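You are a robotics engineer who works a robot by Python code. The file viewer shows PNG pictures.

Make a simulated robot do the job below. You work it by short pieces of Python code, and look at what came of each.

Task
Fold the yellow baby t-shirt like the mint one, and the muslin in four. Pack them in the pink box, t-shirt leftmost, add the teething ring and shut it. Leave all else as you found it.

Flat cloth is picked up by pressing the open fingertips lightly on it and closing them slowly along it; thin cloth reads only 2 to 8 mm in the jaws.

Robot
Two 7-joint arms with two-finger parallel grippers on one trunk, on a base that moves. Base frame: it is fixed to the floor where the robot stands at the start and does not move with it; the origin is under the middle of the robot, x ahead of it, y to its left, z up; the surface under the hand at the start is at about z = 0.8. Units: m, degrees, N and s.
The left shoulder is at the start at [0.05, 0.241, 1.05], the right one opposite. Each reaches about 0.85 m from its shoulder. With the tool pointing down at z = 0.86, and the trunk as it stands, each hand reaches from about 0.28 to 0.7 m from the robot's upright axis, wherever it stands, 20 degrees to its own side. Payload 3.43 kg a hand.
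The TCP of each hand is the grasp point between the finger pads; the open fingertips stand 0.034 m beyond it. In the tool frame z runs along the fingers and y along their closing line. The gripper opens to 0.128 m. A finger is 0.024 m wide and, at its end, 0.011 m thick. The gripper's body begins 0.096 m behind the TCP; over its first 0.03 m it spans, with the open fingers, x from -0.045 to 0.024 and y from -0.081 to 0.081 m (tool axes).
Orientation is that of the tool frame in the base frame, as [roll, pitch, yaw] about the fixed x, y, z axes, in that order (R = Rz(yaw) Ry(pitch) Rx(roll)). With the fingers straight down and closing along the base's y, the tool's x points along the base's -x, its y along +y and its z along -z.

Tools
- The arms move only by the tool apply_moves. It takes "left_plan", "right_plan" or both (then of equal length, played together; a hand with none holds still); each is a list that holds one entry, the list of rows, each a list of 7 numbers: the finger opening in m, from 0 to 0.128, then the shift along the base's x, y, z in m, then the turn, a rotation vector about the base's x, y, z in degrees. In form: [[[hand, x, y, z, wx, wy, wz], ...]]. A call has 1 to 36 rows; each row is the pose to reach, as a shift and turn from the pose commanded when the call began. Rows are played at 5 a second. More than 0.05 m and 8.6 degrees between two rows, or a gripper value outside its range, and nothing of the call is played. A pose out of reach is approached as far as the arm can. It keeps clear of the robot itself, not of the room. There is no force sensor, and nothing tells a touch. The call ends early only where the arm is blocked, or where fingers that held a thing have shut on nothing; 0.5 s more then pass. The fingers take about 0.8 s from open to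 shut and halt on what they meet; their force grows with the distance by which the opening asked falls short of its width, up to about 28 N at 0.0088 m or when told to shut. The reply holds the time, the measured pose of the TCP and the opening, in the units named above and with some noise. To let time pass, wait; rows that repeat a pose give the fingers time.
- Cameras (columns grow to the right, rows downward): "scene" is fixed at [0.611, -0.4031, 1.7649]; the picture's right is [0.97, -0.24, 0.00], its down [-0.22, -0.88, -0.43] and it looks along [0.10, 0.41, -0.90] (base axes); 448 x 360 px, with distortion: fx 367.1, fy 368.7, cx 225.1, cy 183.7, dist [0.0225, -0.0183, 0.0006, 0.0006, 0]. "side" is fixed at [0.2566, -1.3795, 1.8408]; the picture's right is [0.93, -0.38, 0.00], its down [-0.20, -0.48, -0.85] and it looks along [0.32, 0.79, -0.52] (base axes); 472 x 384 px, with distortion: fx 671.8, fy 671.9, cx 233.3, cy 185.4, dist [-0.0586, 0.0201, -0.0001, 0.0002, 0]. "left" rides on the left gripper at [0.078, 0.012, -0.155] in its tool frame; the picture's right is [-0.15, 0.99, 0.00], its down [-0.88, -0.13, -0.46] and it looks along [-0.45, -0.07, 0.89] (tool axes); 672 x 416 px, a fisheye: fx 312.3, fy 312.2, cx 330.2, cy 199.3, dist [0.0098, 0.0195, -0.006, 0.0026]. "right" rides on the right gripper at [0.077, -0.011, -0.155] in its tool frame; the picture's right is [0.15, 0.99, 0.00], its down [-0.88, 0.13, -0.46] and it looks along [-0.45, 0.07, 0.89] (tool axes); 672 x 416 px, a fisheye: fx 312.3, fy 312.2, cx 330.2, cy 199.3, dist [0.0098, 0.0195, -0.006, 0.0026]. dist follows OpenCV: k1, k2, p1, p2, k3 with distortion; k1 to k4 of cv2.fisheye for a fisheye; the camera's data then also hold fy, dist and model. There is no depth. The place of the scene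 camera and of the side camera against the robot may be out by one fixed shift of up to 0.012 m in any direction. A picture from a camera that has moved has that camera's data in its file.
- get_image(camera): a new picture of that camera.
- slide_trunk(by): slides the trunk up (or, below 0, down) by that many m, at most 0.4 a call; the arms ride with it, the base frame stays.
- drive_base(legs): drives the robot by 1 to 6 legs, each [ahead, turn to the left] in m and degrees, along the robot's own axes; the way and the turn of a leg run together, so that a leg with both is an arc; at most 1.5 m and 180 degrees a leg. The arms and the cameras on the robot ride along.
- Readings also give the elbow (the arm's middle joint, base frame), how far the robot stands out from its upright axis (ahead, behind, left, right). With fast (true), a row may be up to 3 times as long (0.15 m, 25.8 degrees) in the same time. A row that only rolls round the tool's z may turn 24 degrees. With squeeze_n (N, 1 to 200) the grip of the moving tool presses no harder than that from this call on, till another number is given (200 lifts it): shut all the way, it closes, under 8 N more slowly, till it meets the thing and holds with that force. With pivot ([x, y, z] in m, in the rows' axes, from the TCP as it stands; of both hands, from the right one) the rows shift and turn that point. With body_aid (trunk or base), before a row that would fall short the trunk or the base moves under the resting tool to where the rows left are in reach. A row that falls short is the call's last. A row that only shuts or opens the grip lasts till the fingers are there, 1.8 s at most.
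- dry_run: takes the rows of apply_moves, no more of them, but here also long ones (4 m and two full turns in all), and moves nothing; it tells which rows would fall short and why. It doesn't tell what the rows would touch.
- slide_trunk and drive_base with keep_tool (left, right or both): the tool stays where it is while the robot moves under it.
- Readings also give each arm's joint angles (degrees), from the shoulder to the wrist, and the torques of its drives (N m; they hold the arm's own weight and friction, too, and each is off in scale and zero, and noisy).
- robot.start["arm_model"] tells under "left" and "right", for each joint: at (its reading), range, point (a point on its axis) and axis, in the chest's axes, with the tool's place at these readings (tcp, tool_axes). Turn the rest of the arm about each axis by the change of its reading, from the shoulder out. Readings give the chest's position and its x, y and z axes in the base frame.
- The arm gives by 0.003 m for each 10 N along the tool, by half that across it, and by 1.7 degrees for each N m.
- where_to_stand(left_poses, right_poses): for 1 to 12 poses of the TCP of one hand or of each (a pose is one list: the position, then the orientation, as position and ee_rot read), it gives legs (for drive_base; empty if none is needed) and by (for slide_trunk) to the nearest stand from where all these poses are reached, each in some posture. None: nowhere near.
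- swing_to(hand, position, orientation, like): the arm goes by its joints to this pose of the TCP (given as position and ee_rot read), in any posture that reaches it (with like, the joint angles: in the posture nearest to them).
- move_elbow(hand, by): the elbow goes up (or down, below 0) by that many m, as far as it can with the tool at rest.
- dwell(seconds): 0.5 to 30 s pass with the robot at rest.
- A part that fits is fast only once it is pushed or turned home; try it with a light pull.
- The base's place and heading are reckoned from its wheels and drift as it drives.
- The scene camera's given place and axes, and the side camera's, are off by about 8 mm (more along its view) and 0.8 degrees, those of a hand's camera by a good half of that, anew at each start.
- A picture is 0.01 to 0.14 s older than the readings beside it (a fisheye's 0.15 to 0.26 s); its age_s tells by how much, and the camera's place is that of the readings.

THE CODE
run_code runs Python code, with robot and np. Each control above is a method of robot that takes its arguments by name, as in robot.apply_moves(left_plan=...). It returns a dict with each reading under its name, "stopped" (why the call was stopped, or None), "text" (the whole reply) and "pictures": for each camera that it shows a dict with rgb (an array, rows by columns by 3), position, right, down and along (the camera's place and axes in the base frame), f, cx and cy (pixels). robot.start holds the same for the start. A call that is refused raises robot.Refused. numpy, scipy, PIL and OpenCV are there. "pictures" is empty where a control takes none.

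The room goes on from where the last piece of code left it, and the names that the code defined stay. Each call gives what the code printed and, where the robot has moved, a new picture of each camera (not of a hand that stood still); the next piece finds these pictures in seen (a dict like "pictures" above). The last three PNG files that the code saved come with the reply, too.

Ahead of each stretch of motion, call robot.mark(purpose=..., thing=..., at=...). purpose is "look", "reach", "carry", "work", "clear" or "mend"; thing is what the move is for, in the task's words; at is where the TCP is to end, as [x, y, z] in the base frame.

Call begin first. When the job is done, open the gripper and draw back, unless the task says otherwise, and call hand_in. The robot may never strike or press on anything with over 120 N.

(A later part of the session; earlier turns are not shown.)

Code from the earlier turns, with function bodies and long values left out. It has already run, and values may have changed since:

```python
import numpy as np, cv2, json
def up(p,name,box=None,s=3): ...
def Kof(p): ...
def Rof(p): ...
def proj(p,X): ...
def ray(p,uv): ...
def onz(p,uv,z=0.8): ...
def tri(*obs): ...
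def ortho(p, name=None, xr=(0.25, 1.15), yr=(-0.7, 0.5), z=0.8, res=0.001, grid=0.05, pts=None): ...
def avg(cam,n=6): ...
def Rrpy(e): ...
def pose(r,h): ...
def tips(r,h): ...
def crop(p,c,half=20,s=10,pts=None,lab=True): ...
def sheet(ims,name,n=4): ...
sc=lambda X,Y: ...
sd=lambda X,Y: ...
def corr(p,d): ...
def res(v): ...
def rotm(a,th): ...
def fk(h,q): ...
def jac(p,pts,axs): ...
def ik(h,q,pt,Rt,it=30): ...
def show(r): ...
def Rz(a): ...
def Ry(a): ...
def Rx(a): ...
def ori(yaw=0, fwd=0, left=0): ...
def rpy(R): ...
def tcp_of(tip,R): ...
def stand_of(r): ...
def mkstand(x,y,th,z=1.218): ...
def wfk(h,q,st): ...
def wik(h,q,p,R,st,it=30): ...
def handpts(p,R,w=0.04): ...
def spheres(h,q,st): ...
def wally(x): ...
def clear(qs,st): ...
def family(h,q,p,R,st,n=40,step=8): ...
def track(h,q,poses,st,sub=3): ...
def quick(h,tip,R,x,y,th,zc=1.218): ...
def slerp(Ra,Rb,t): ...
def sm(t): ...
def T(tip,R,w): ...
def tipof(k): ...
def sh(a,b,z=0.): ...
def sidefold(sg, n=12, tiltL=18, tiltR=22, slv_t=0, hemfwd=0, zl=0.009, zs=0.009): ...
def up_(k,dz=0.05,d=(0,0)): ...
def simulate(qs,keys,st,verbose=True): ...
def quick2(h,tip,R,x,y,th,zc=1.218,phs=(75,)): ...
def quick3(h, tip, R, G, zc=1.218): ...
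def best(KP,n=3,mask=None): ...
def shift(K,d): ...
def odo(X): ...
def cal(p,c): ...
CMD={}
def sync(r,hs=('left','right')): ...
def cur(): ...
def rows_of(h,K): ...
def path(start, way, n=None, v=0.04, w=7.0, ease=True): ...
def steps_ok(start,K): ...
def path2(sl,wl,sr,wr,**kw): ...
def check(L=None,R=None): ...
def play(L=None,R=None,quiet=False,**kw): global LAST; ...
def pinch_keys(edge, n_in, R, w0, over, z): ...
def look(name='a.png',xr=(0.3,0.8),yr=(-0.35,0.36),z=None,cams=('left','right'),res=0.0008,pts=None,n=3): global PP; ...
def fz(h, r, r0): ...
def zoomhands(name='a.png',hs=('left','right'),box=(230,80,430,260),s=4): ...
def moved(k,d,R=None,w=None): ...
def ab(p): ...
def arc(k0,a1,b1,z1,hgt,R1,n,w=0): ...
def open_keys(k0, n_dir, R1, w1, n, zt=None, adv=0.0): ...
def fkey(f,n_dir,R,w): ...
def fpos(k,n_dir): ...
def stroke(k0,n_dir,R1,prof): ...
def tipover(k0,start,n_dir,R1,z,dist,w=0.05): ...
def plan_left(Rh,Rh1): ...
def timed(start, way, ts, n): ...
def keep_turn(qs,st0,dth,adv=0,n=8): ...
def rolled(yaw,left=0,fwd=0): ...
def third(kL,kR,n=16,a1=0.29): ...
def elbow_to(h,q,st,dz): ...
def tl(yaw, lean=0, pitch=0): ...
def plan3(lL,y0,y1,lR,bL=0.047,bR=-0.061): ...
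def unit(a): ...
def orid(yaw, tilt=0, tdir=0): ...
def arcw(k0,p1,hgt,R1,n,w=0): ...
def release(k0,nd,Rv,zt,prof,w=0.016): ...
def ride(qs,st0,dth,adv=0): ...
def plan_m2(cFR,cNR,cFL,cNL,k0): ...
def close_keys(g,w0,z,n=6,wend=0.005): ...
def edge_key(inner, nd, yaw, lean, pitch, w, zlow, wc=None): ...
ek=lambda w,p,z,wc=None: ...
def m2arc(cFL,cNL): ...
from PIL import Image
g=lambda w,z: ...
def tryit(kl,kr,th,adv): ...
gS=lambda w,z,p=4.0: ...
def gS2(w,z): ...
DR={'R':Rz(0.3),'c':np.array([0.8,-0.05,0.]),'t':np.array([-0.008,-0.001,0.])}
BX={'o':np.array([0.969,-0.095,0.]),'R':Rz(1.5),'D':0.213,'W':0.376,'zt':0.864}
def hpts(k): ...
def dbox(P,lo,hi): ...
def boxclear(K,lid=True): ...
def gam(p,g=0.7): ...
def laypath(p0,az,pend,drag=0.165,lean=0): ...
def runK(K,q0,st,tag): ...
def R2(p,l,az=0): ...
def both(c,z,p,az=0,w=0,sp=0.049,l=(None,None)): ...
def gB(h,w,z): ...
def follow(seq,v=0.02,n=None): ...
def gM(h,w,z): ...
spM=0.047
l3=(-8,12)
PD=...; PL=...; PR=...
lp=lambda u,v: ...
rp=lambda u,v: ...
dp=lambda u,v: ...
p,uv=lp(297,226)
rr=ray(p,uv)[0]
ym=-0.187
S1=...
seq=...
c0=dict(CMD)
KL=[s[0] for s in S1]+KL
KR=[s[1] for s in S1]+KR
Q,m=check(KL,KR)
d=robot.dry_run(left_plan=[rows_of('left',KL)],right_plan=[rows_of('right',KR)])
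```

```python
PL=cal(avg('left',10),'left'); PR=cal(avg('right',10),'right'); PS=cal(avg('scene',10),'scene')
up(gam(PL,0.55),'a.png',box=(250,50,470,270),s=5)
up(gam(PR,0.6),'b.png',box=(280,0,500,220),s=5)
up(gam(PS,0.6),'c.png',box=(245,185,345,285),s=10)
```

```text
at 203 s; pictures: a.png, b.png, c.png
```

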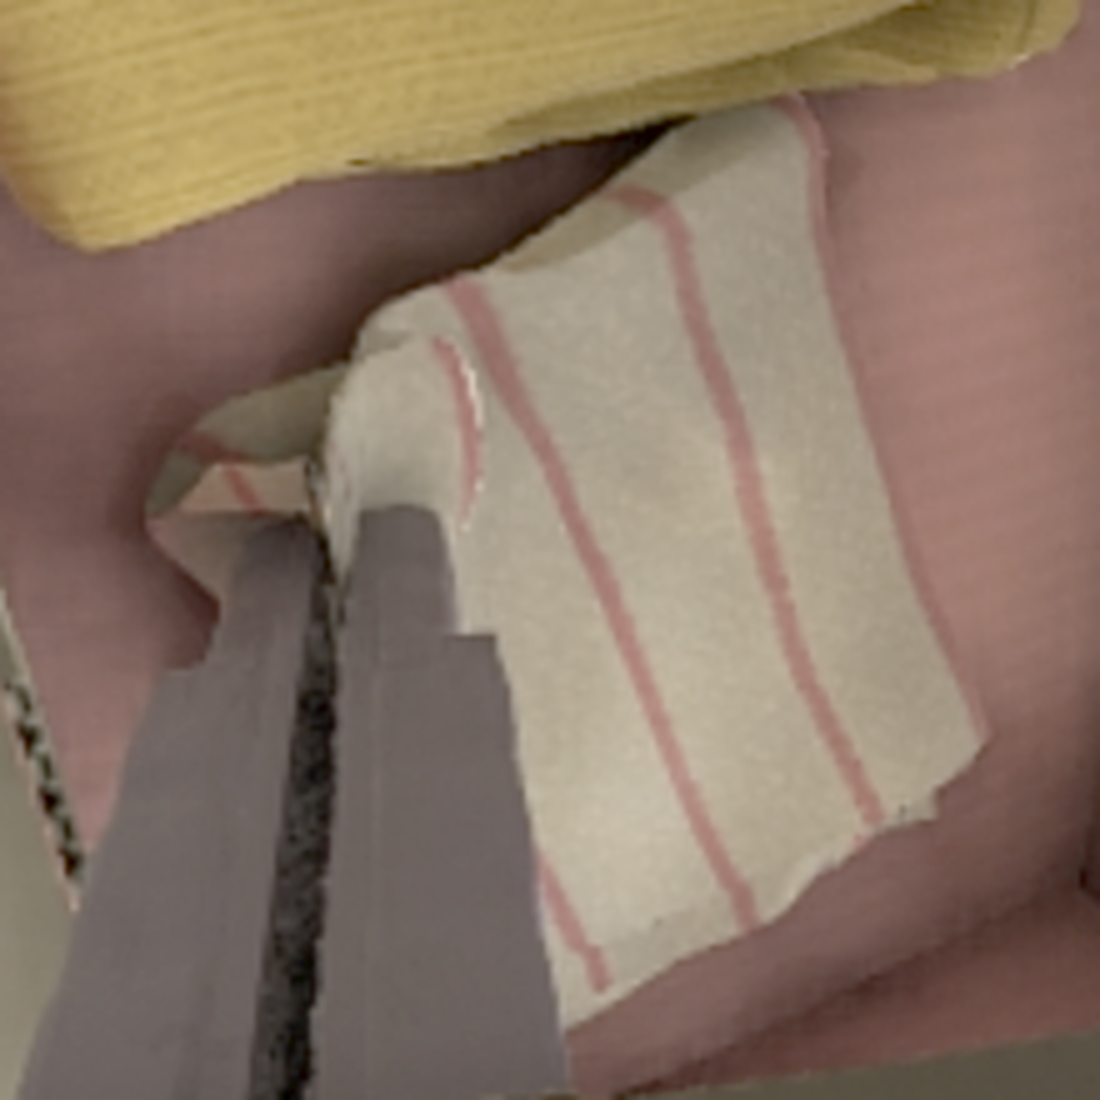

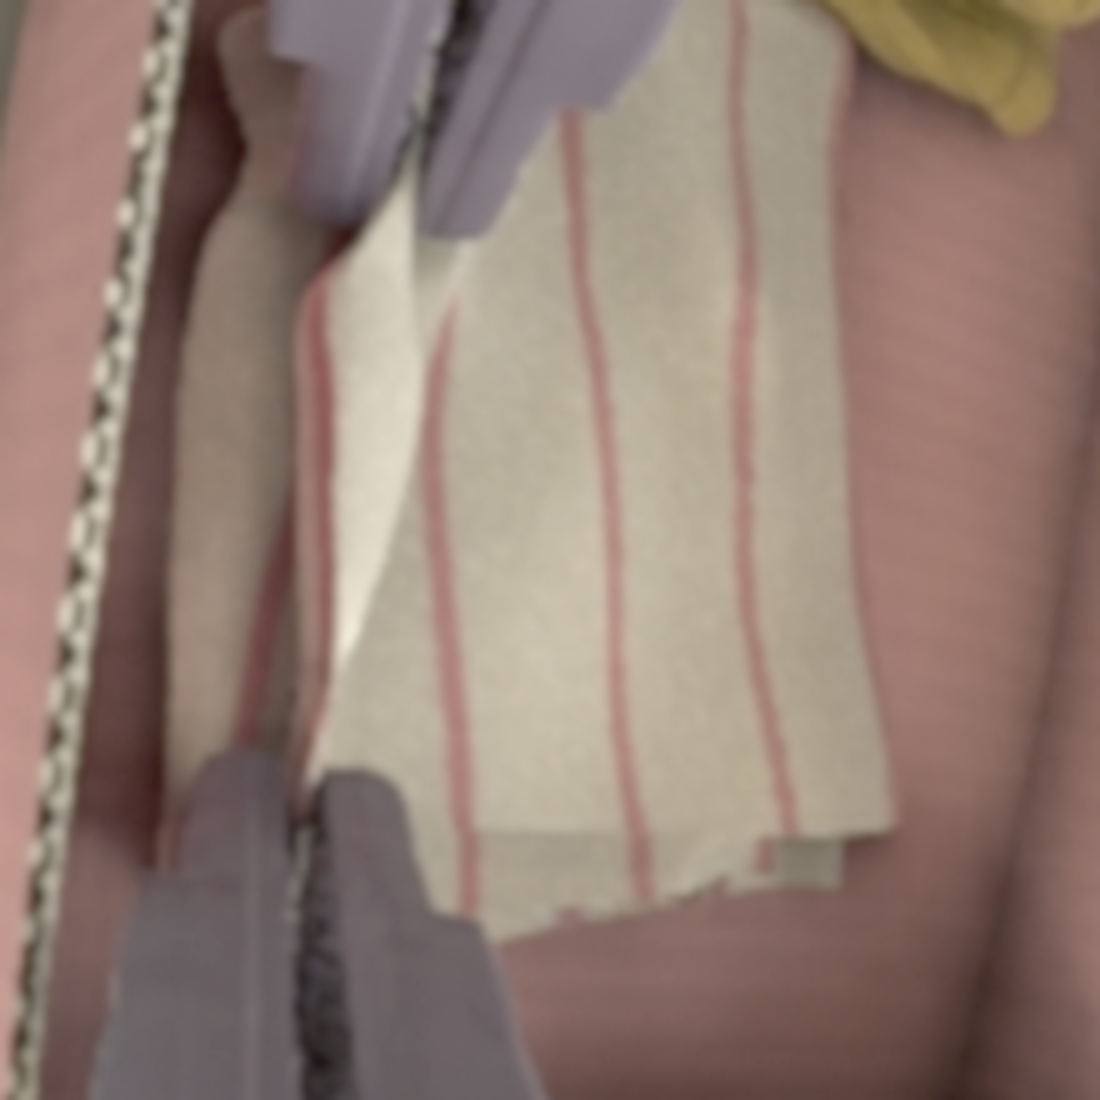

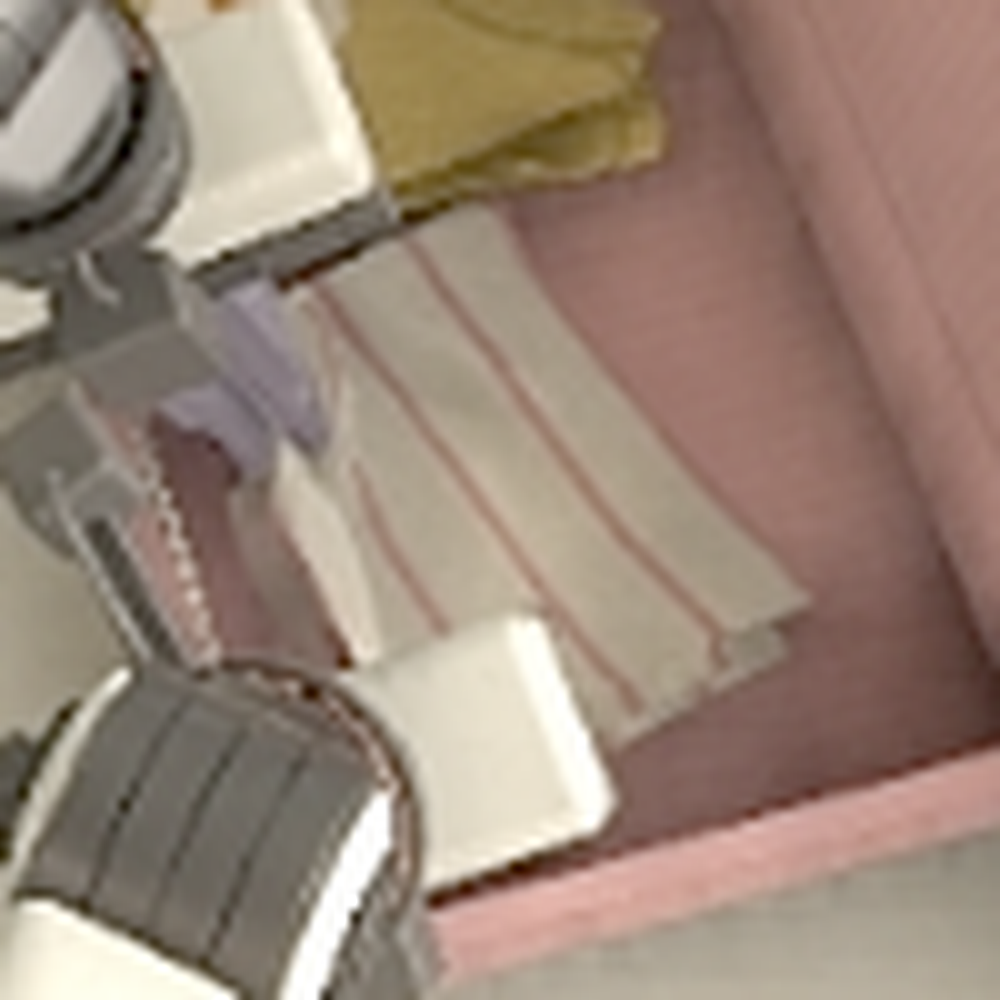

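```python
up_=[both((0.82,ym),0.862,27,1.5,sp=spM,l=l3),both((0.852,ym),0.908,36,1,sp=spM,l=l3),both((0.90,ym),0.946,49,0,sp=spM,l=l3),both((0.940,ym-0.002),0.950,58,-1,sp=spM,l=l3)]
KL,KR=follow(up_,0.024)
S1=[both((0.946,ym-0.003),0.944,60,-1.5,sp=spM,l=l3),both((0.9465,ym-0.003),0.936,60,-1.5,sp=spM,l=l3),both((0.9465,ym-0.003),0.929,60,-1.5,sp=spM,l=l3),both((0.945,ym-0.003),0.9235,60,-1.5,sp=spM,l=l3)]
KL+=[s[0] for s in S1]; KR+=[s[1] for s in S1]
Q,m=check(KL,KR); print(boxclear(KL),boxclear(KR),Q['left'][:,3].round(0))
d=robot.dry_run(left_plan=[rows_of('left',KL)],right_plan=[rows_of('right',KR)]); print(d['text'][:300])
if 'every row' in d['text'] and min(v[0] for v in boxclear(KL+KR).values())>0.006:
    robot.mark(purpose='mend',thing='muslin',at=[float(v) for v in KR[-1][0]])
    r=play(KL,KR)
    PS=cal(avg('scene',6),'scene'); PD=cal(avg('side',6),'side'); PL=cal(avg('left',5),'left'); PR=cal(avg('right',5),'right')
    up(gam(PD),'a.png',box=(200,130,380,310),s=5.5)
    sheet([np.array(Image.fromarray(gam(p)['rgb']).crop((120,0,480,300)).resize((900,750),Image.LANCZOS)) for p in(PL,PR)],'b.png',2)
    sheet([ortho(gam(P_),None,xr=(0.80,1.0),yr=(-0.32,-0.04),z=0.804,res=0.0005) for P_ in(PL,PR)],'c.png',2)
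```

```text
{'wall_l': (0.18, 5), 'tab_l': (0.118, 13), 'body_l': (0.149, 13), 'lim_l': (0.024, 13), 'wall_r': (0.538, 13), 'tab_r': (0.117, 13), 'body_r': (0.198, 13), 'lim_r': (0.004, 13), 'arms': (0.016, 13)}
   rows {'left': 14, 'right': 14} {'left': [73.0, 1.0, -93.0, 46.0, 22.0, -35.0, -15.0], 'right': [73.0, 23.0, -93.0, 65.0, -160.0, 34.0, -10.0]}
{'front': (0.0193, 0), 'left': (0.1402, 0), 'right': (0.1258, 0), 'back': (0.0534, 13), 'floor': (0.026, 0), 'lid': (0.0096, 11)} {'front': (0.0193, 0), 'left': (0.2732, 13), 'right': (0.0191, 0), 'back': (0.0556, 13), 'floor': (0.0253, 0), 'lid': (0.0151, 12)} [54. 57. 60. 62. 62. 63. 62. 60. 56. 51. 49. 47. 46. 46.]
every row is in reach
   left err mm [-0.3  0.6  0.3] tip [ 0.9458 -0.1424  0.9236] w 0.0029 tq [18.45, -0.68, 3.98, -0.06, -0.53, 0.21, -0.01]
   right err mm [-0.1  0.6  0.4] tip [ 0.9436 -0.2364  0.9238] w 0.0034 tq [15.69, 1.32, 6.24, -0.39, -0.75, -0.1, 0.1]
at 206 s; pictures: scene, right, left, side, a.png, b.png, c.png
```

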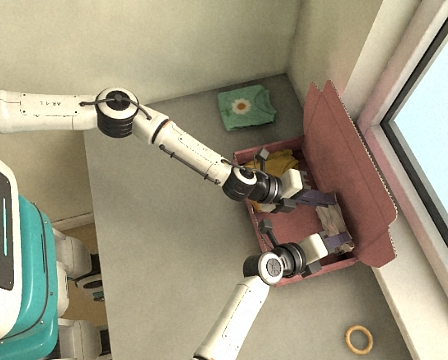

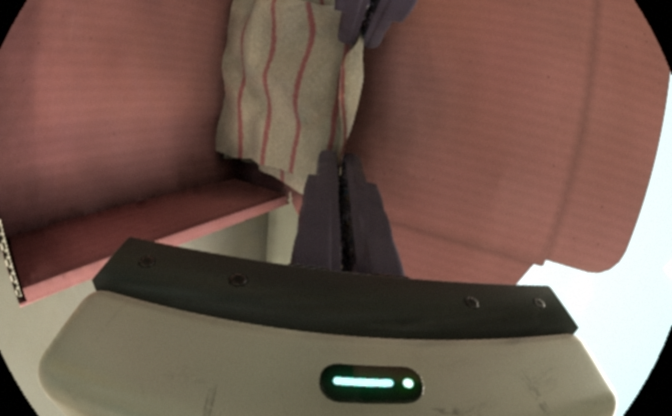

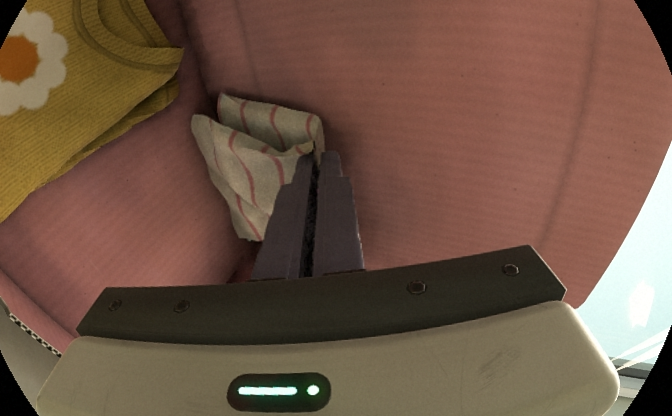

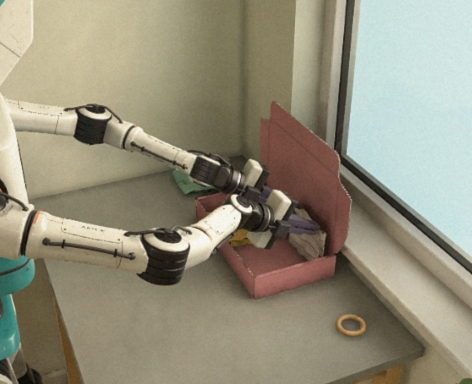

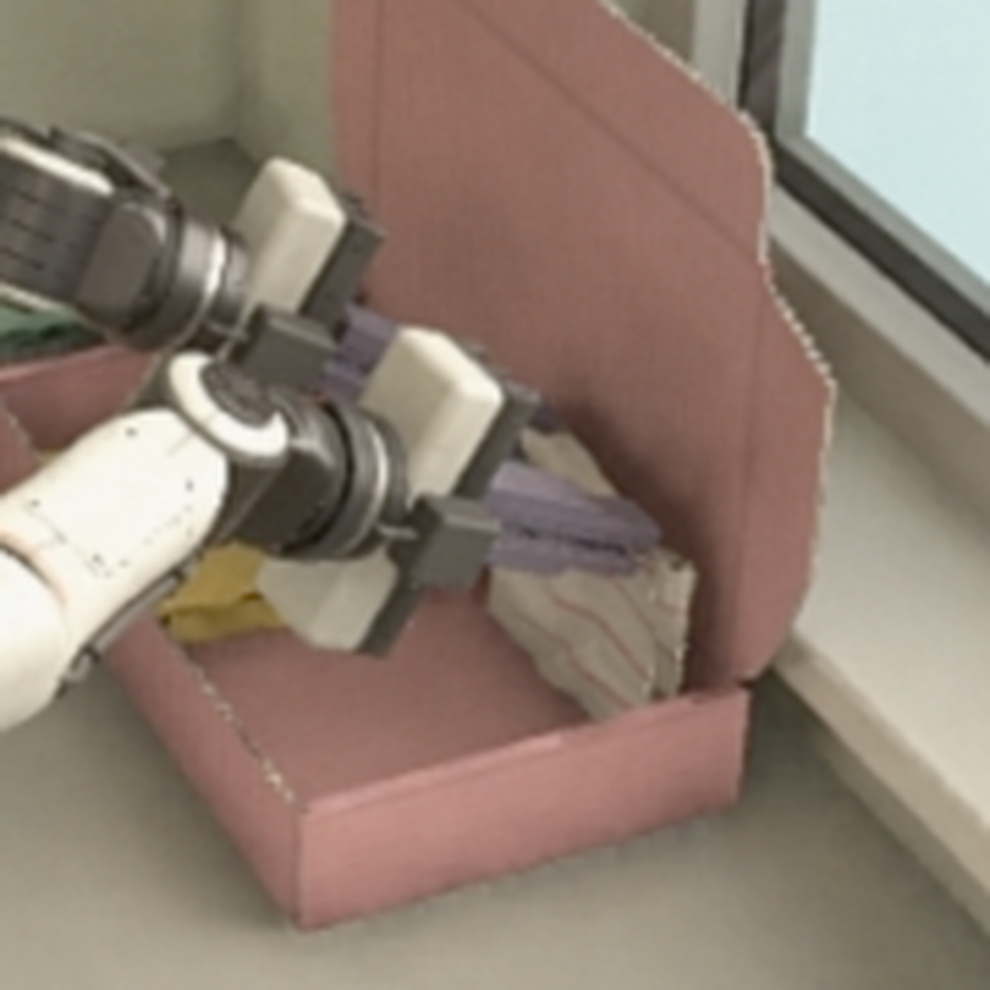

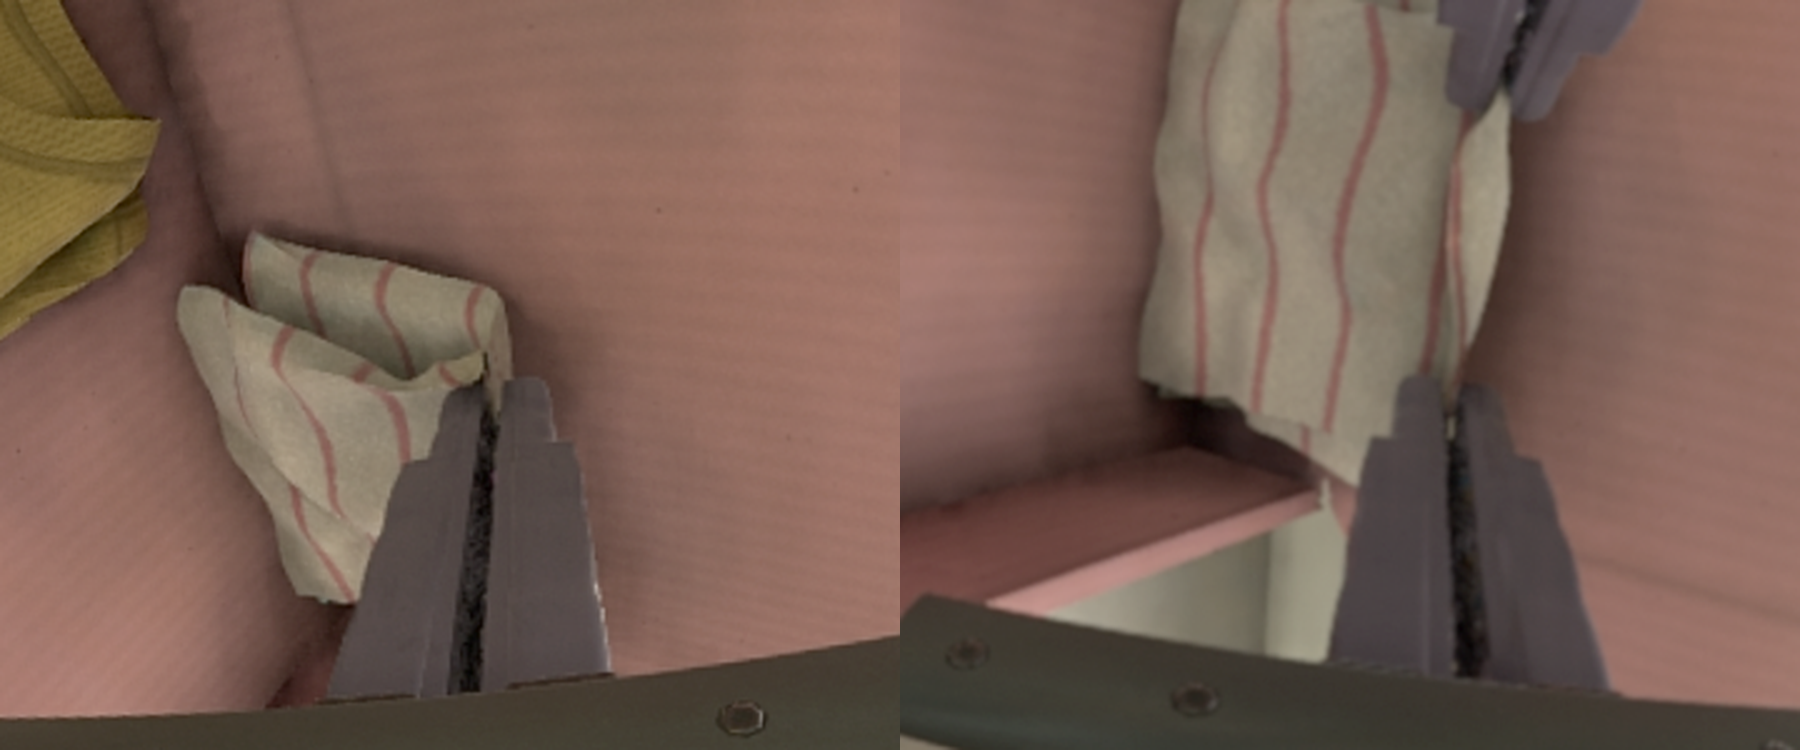

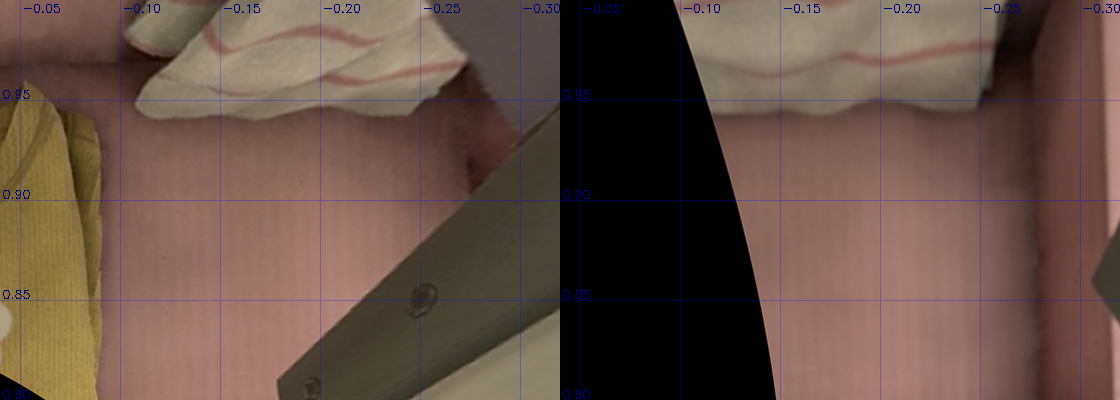

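```python
y2=ym-0.003
seq=[both((0.925,y2),0.921,55,-1.5,sp=spM,l=l3),both((0.897,y2),0.913,48,-2,sp=spM,l=l3),both((0.868,y2+0.001),0.893,40,-3,sp=spM,l=l3),both((0.848,y2+0.002),0.863,33,-4.5,sp=spM,l=l3),both((0.835,y2+0.003),0.838,28,-5.5,sp=spM,l=l3),both((0.826,y2+0.004),0.818,25,-6,sp=spM,l=l3)]
KL,KR=follow(seq,0.015)
Q,m=check(KL,KR); print(boxclear(KL),boxclear(KR),Q['left'][:,3].round(0))
d=robot.dry_run(left_plan=[rows_of('left',KL)],right_plan=[rows_of('right',KR)]); print(d['text'][:300])
if 'every row' in d['text'] and min(v[0] for v in boxclear(KL+KR).values())>0.006:
    robot.mark(purpose='carry',thing='muslin',at=[float(v) for v in KR[-1][0]])
    r=play(KL,KR)
    PL=cal(avg('left',6),'left'); PR=cal(avg('right',6),'right')
    sheet([ortho(gam(P_),None,xr=(0.72,1.0),yr=(-0.32,-0.04),z=0.81,res=0.0005) for P_ in(PL,PR)],'c.png',2)
    sheet([np.array(Image.fromarray(gam(p,0.6)['rgb']).crop((250,10,490,270)).resize((840,910),Image.LANCZOS)) for p in(PL,PR)],'b.png',2)
```

```text
{'wall_l': (0.184, 5), 'tab_l': (0.1, 12), 'body_l': (0.15, 12), 'lim_l': (0.025, 12), 'wall_r': (0.527, 12), 'tab_r': (0.097, 12), 'body_r': (0.199, 12), 'lim_r': (0.008, 0), 'arms': (0.016, 7)}
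   rows {'left': 13, 'right': 13} {'left': [72.0, 2.0, -89.0, 45.0, 67.0, -53.0, -51.0], 'right': [74.0, 23.0, -95.0, 68.0, -116.0, 51.0, -30.0]}
{'front': (0.0289, 12), 'left': (0.1131, 12), 'right': (0.1243, 8), 'back': (0.0576, 0), 'floor': (0.0092, 12), 'lid': (0.0197, 0)} {'front': (0.0149, 12), 'left': (0.2584, 12), 'right': (0.0201, 12), 'back': (0.0605, 0), 'floor': (0.0085, 12), 'lid': (0.0251, 0)} [49. 52. 55. 57. 59. 59. 58. 56. 54. 51. 49. 47. 45.]
every row is in reach
   left err mm [-0.6  0.6  0.7] tip [ 0.8304 -0.1388  0.8187] w 0.0029 tq [17.53, -1.56, 3.47, -0.55, -0.12, 0.11, 0.05]
   right err mm [-0.1  0.3  0.9] tip [ 0.821  -0.2324  0.8189] w 0.0034 tq [13.82, 0.68, 5.6, -0.08, -0.46, -0.18, 0.16]
at 209 s; pictures: scene, right, left, side, c.png, b.png
```

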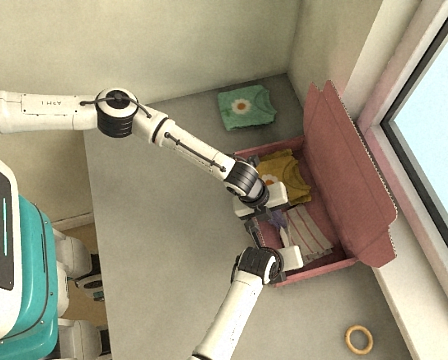

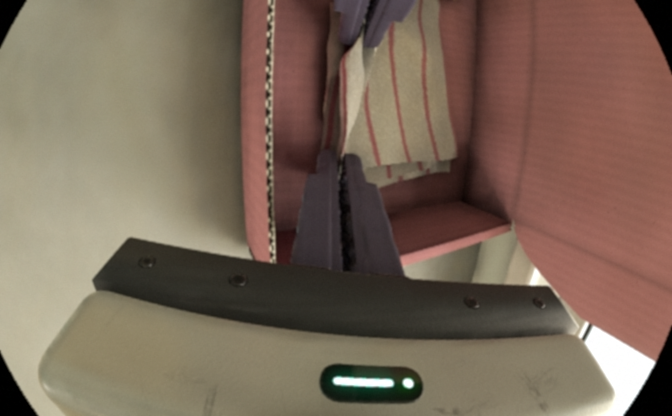

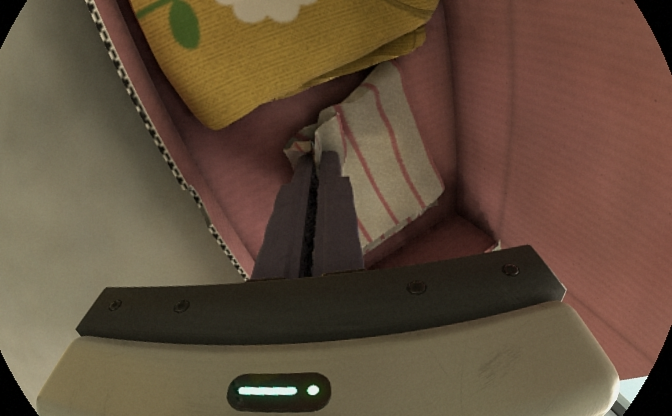

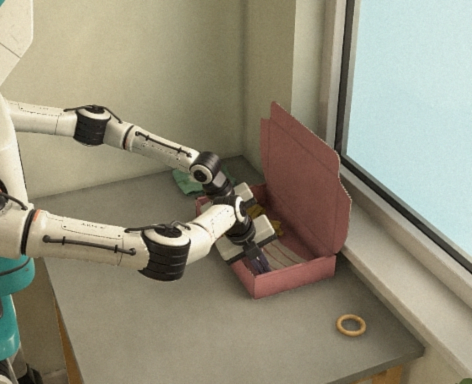

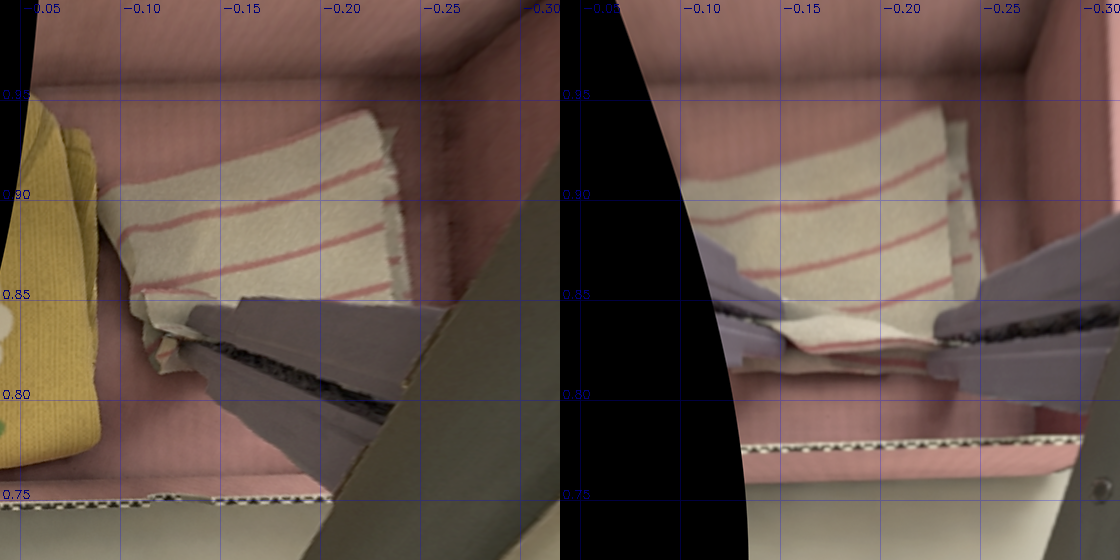

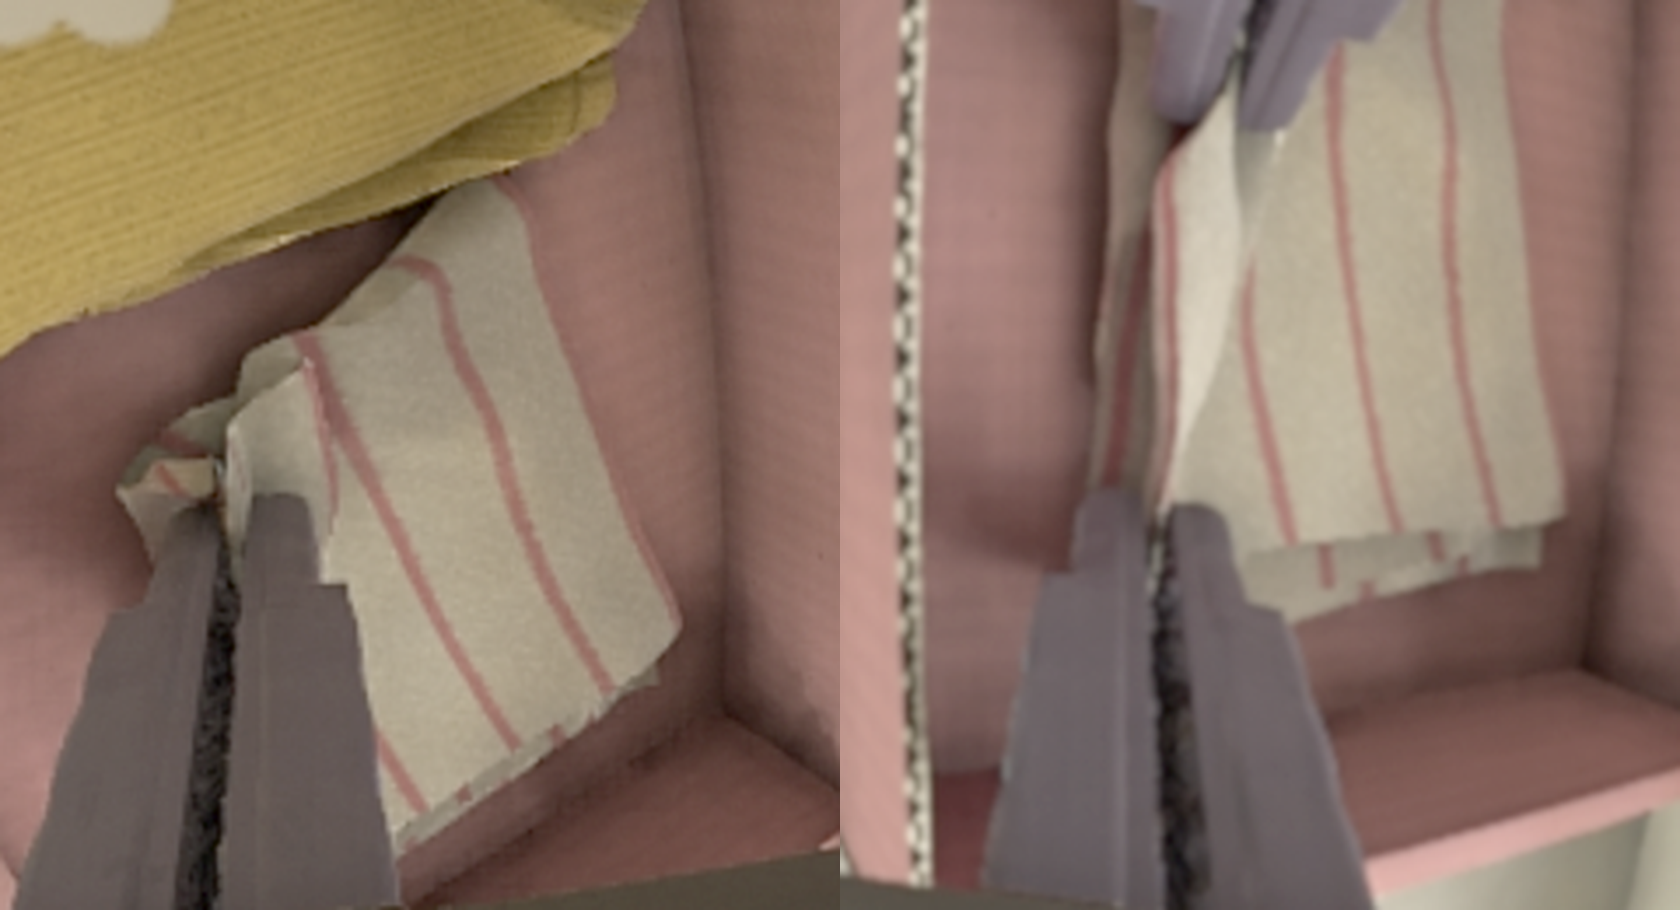

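```python
def hk(h,x,z,p,w,az=-3):
    y={'left':-0.139,'right':-0.233}[h]; l={'left':-12,'right':10}[h]
    return T([x,y,z],R2(p,l,az),w)
wq=0.014
KL=[hk('left',0.828,0.818,24,wq,-5),hk('left',0.825,0.817,21,wq,-3),hk('left',0.817,0.816,18,wq,-1),hk('left',0.808,0.816,16,wq,1),hk('left',0.800,0.817,15,wq,1.5),hk('left',0.796,0.826,15,wq,1.5),hk('left',0.790,0.845,16,wq,1.5),hk('left',0.780,0.875,17,wq,1.5)]
KR=[hk('right',0.819,0.818,23,wq,-5),hk('right',0.815,0.817,19,wq,-3),hk('right',0.809,0.816,15,wq,-1),hk('right',0.803,0.816,13,wq,1),hk('right',0.800,0.817,12,wq,1.5),hk('right',0.797,0.826,12,wq,1.5),hk('right',0.792,0.845,13,wq,1.5),hk('right',0.784,0.875,15,wq,1.5)]
KL+=path(KL[-1],[T([0.765,-0.10,0.925],R2(22,-10,1.5),wq)],n=2); KR+=path(KR[-1],[T([0.79,-0.27,0.92],R2(24,6,1.5),0.03)],n=2)
Q,m=check(KL,KR); print(boxclear(KL),boxclear(KR),Q['left'][:,3].round(0))
d=robot.dry_run(left_plan=[rows_of('left',KL)],right_plan=[rows_of('right',KR)]); print(d['text'][:300])
if 'every row' in d['text'] and min(v[0] for v in boxclear(KL+KR).values())>0.004 and m['arms'][0]>0.008:
    robot.mark(purpose='clear',thing='muslin',at=[float(v) for v in KR[-1][0]])
    r=play(KL,KR)
    PL=cal(avg('left',6),'left'); PR=cal(avg('right',6),'right'); PS=cal(avg('scene',8),'scene')
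    sheet([ortho(gam(P_),None,xr=(0.72,1.0),yr=(-0.32,-0.04),z=0.81,res=0.0005) for P_ in(PL,PR,PS)],'c.png',3)
```

```text
{'wall_l': (0.115, 9), 'tab_l': (0.099, 0), 'body_l': (0.147, 2), 'lim_l': (0.023, 2), 'wall_r': (0.523, 0), 'tab_r': (0.103, 0), 'body_r': (0.188, 4), 'lim_r': (0.04, 4), 'arms': (0.023, 3)}
   rows {'left': 10, 'right': 10} {'left': [82.0, 20.0, -87.0, 80.0, 68.0, -69.0, -29.0], 'right': [85.0, 33.0, -94.0, 84.0, -110.0, 65.0, -34.0]}
{'front': (0.0053, 6), 'left': (0.1024, 0), 'right': (0.1263, 0), 'back': (0.1189, 0), 'floor': (0.0061, 2), 'lid': (0.1045, 1)} {'front': (0.0062, 6), 'left': (0.2552, 0), 'right': (0.0196, 4), 'back': (0.132, 0), 'floor': (0.007, 0), 'lid': (0.1143, 3)} [46. 42. 40. 41. 44. 47. 54. 62. 72. 80.]
every row is in reach
   left err mm [ 0.3  0.9 -0.1] tip [ 0.7653 -0.0991  0.9249] w 0.0139 tq [16.79, -0.81, 5.61, 0.35, -0.14, 0.31, 0.0]
   right err mm [-0.1  0.3  0. ] tip [ 0.7899 -0.2696  0.92  ] w 0.0304 tq [14.2, -0.02, 7.04, -0.71, -0.45, -0.23, 0.08]
at 212 s; pictures: scene, right, left, side, c.png
```

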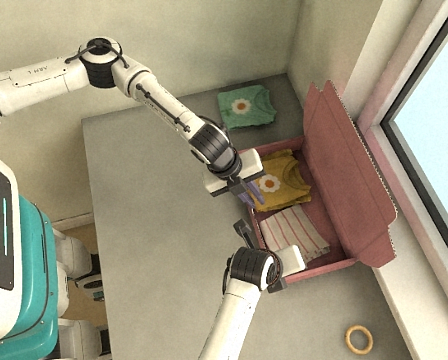

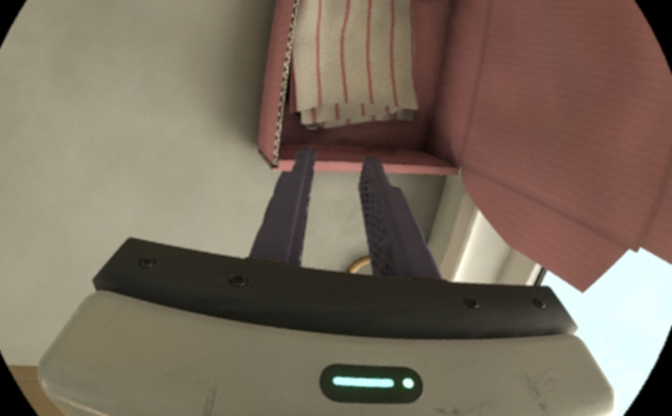

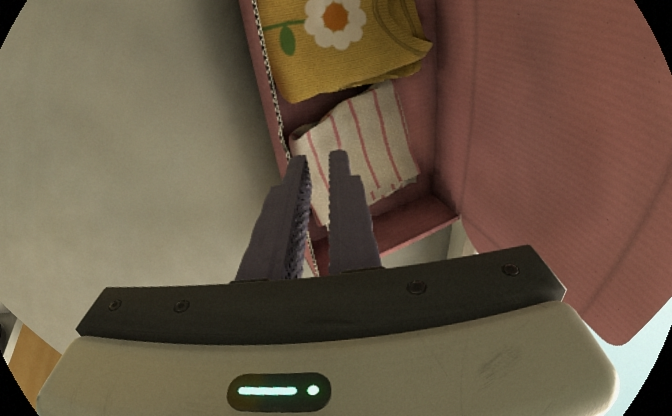

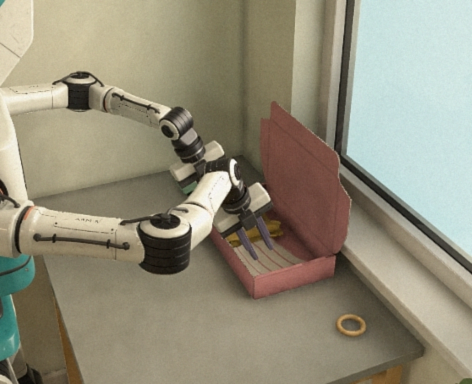

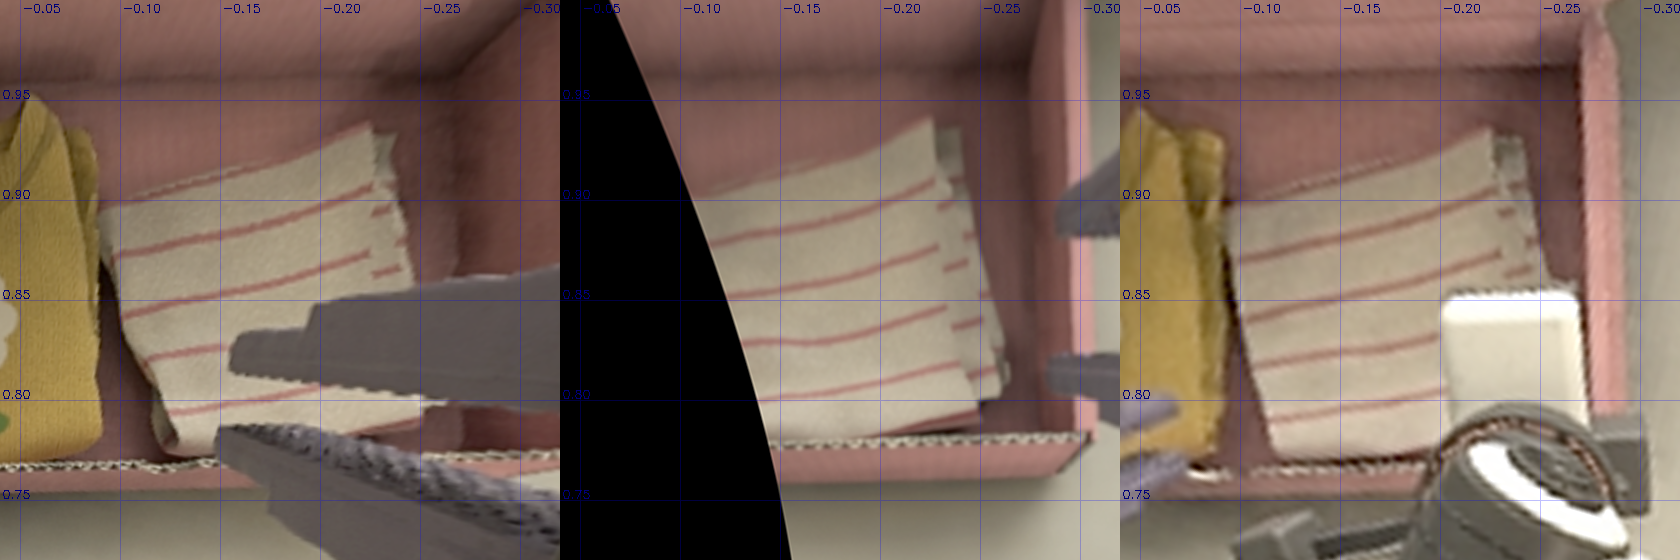

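```python
ringc=np.array([0.923,-0.457])
Rr=ori(-180,fwd=42)
KR=path(CMD['right'],[T([0.82,-0.37,0.915],ori(-135,fwd=33),0.06),T([0.895,-0.452,0.855],Rr,0.088)],w=8.0,ease=False); n=len(KR)
KL=path(CMD['left'],[T([0.79,0.0,0.99],R2(30,-3,1.5),0.05),T([0.87,0.105,1.055],R2(42,0,1.5),0.085)],n=n)
Q,m=check(KL,KR); print(boxclear(KL),boxclear(KR))
d=robot.dry_run(left_plan=[rows_of('left',KL)],right_plan=[rows_of('right',KR)]); print(d['text'][:300])
if 'every row' in d['text'] and m['wall_l'][0]>0.018:
    robot.mark(purpose='reach',thing='teething ring',at=[float(v) for v in KR[-1][0]])
    r=play(KL,KR)
    PL=cal(avg('left',6),'left'); PR=cal(avg('right',6),'right'); PS=cal(avg('scene',8),'scene'); PD=cal(avg('side',8),'side')
    sheet([ortho(gam(P_),None,xr=(0.86,0.99),yr=(-0.52,-0.39),z=0.805,res=0.00025,grid=0.01,pts=[[*ringc,0.805]]) for P_ in(PR,PS,PD)],'a.png',3)
    sheet([ortho(gam(PS),None,xr=(0.72,1.0),yr=(-0.32,0.13),z=0.812,res=0.0005)],'b.png',1)
```

```text
{'wall_l': (0.026, 10), 'tab_l': (0.219, 0), 'body_l': (0.202, 0), 'lim_l': (0.042, 4), 'wall_r': (0.57, 0), 'tab_r': (0.127, 11), 'body_r': (0.228, 0), 'lim_r': (0.032, 11), 'arms': (0.095, 0)}
   rows {'left': 12, 'right': 12} {'left': [91.0, 38.0, -86.0, 80.0, 60.0, -64.0, -43.0], 'right': [67.0, 41.0, -81.0, 67.0, -132.0, 42.0, 43.0]}
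{'front': (0.0603, 0), 'left': (0.1241, 5), 'right': (0.1928, 0), 'back': (0.194, 0), 'floor': (0.1222, 0), 'lid': (0.0494, 11)} {'front': (0.0426, 0), 'left': (0.3492, 0), 'right': (0.0425, 0), 'back': (0.1289, 11), 'floor': (0.045, 11), 'lid': (0.0938, 11)}
every row is in reach
   left err mm [0.2 0.8 0.1] tip [0.8702 0.1058 1.0551] w 0.0848 tq [15.85, 0.14, 5.58, -0.14, -0.51, 0.55, 0.03]
   right err mm [-0.4  0.5 -0.5] tip [ 0.8946 -0.4515  0.8545] w 0.0884 tq [13.99, 2.88, 6.22, 0.77, -0.62, -0.64, 0.13]
at 215 s; pictures: scene, right, left, side, a.png, b.png
```

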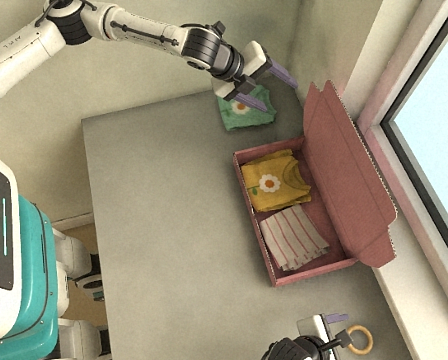

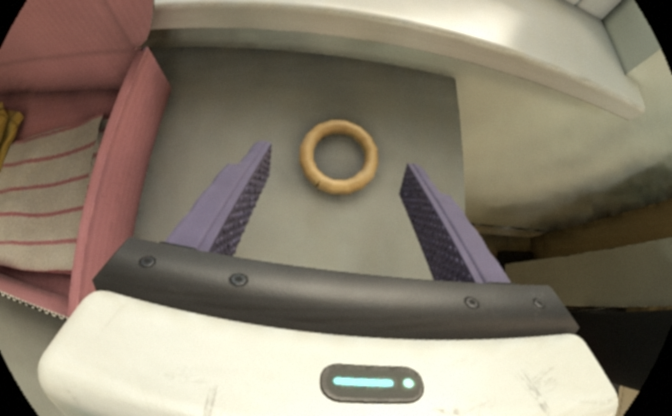

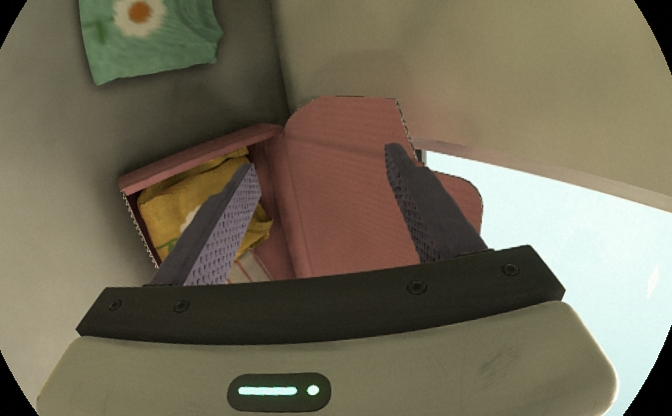

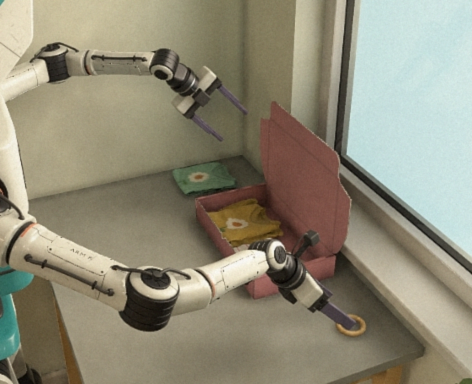

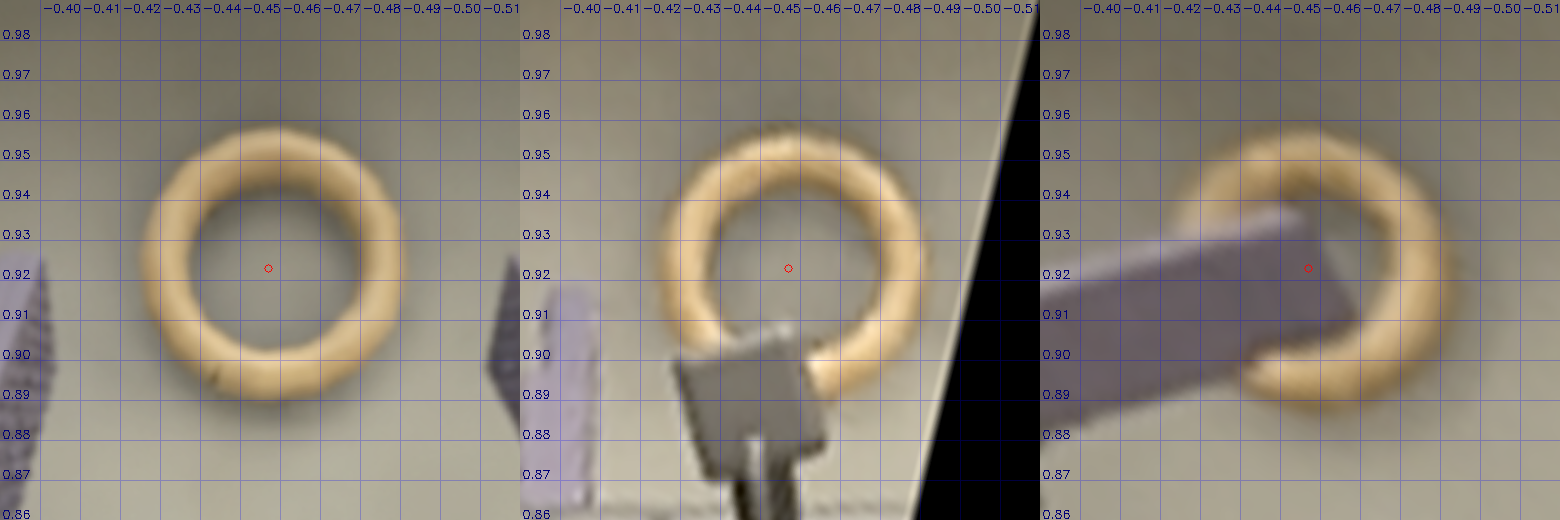

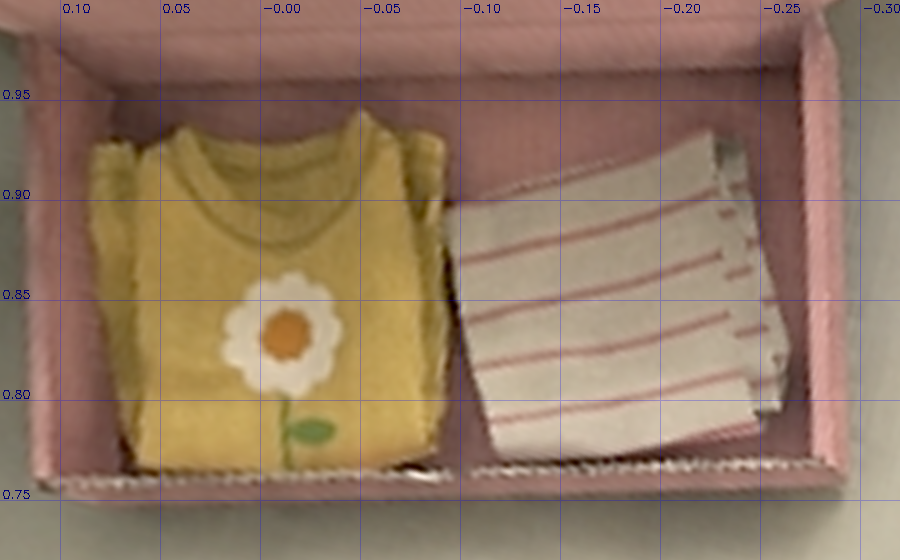

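```python
tg=np.array([0.931,-0.458,0.8084])
KR=path(CMD['right'],[T(tg+[-0.012,0.001,0.016],Rr,0.084),T(tg,Rr,0.08)],n=4)+[T(tg,Rr,0.066),T(tg,Rr,0.05)]
Q,m=check(None,KR)
robot.mark(purpose='reach',thing='teething ring',at=[float(v) for v in KR[-1][0]])
r=play(None,KR,squeeze_n=12)
zoomhands('a.png',hs=('right',),box=(220,60,460,270),s=4)
```

```text
{'wall_l': (0.026, 0), 'tab_l': (0.299, 0), 'body_l': (0.233, 0), 'lim_l': (0.051, 0), 'wall_r': (0.714, 3), 'tab_r': (0.08, 3), 'body_r': (0.206, 3), 'lim_r': (0.034, 0), 'arms': (0.366, 0)}
   rows {'right': 6} {'right': [65.0, 30.0, -82.0, 43.0, -122.0, 32.0, 30.0]}
   right err mm [0.2 0.4 0. ] tip [ 0.9311 -0.4575  0.8084] w 0.0668 tq [15.24, 2.0, 4.83, 0.25, -0.38, -0.64, 0.06]
at 218 s; pictures: scene, right, side, a.png
```

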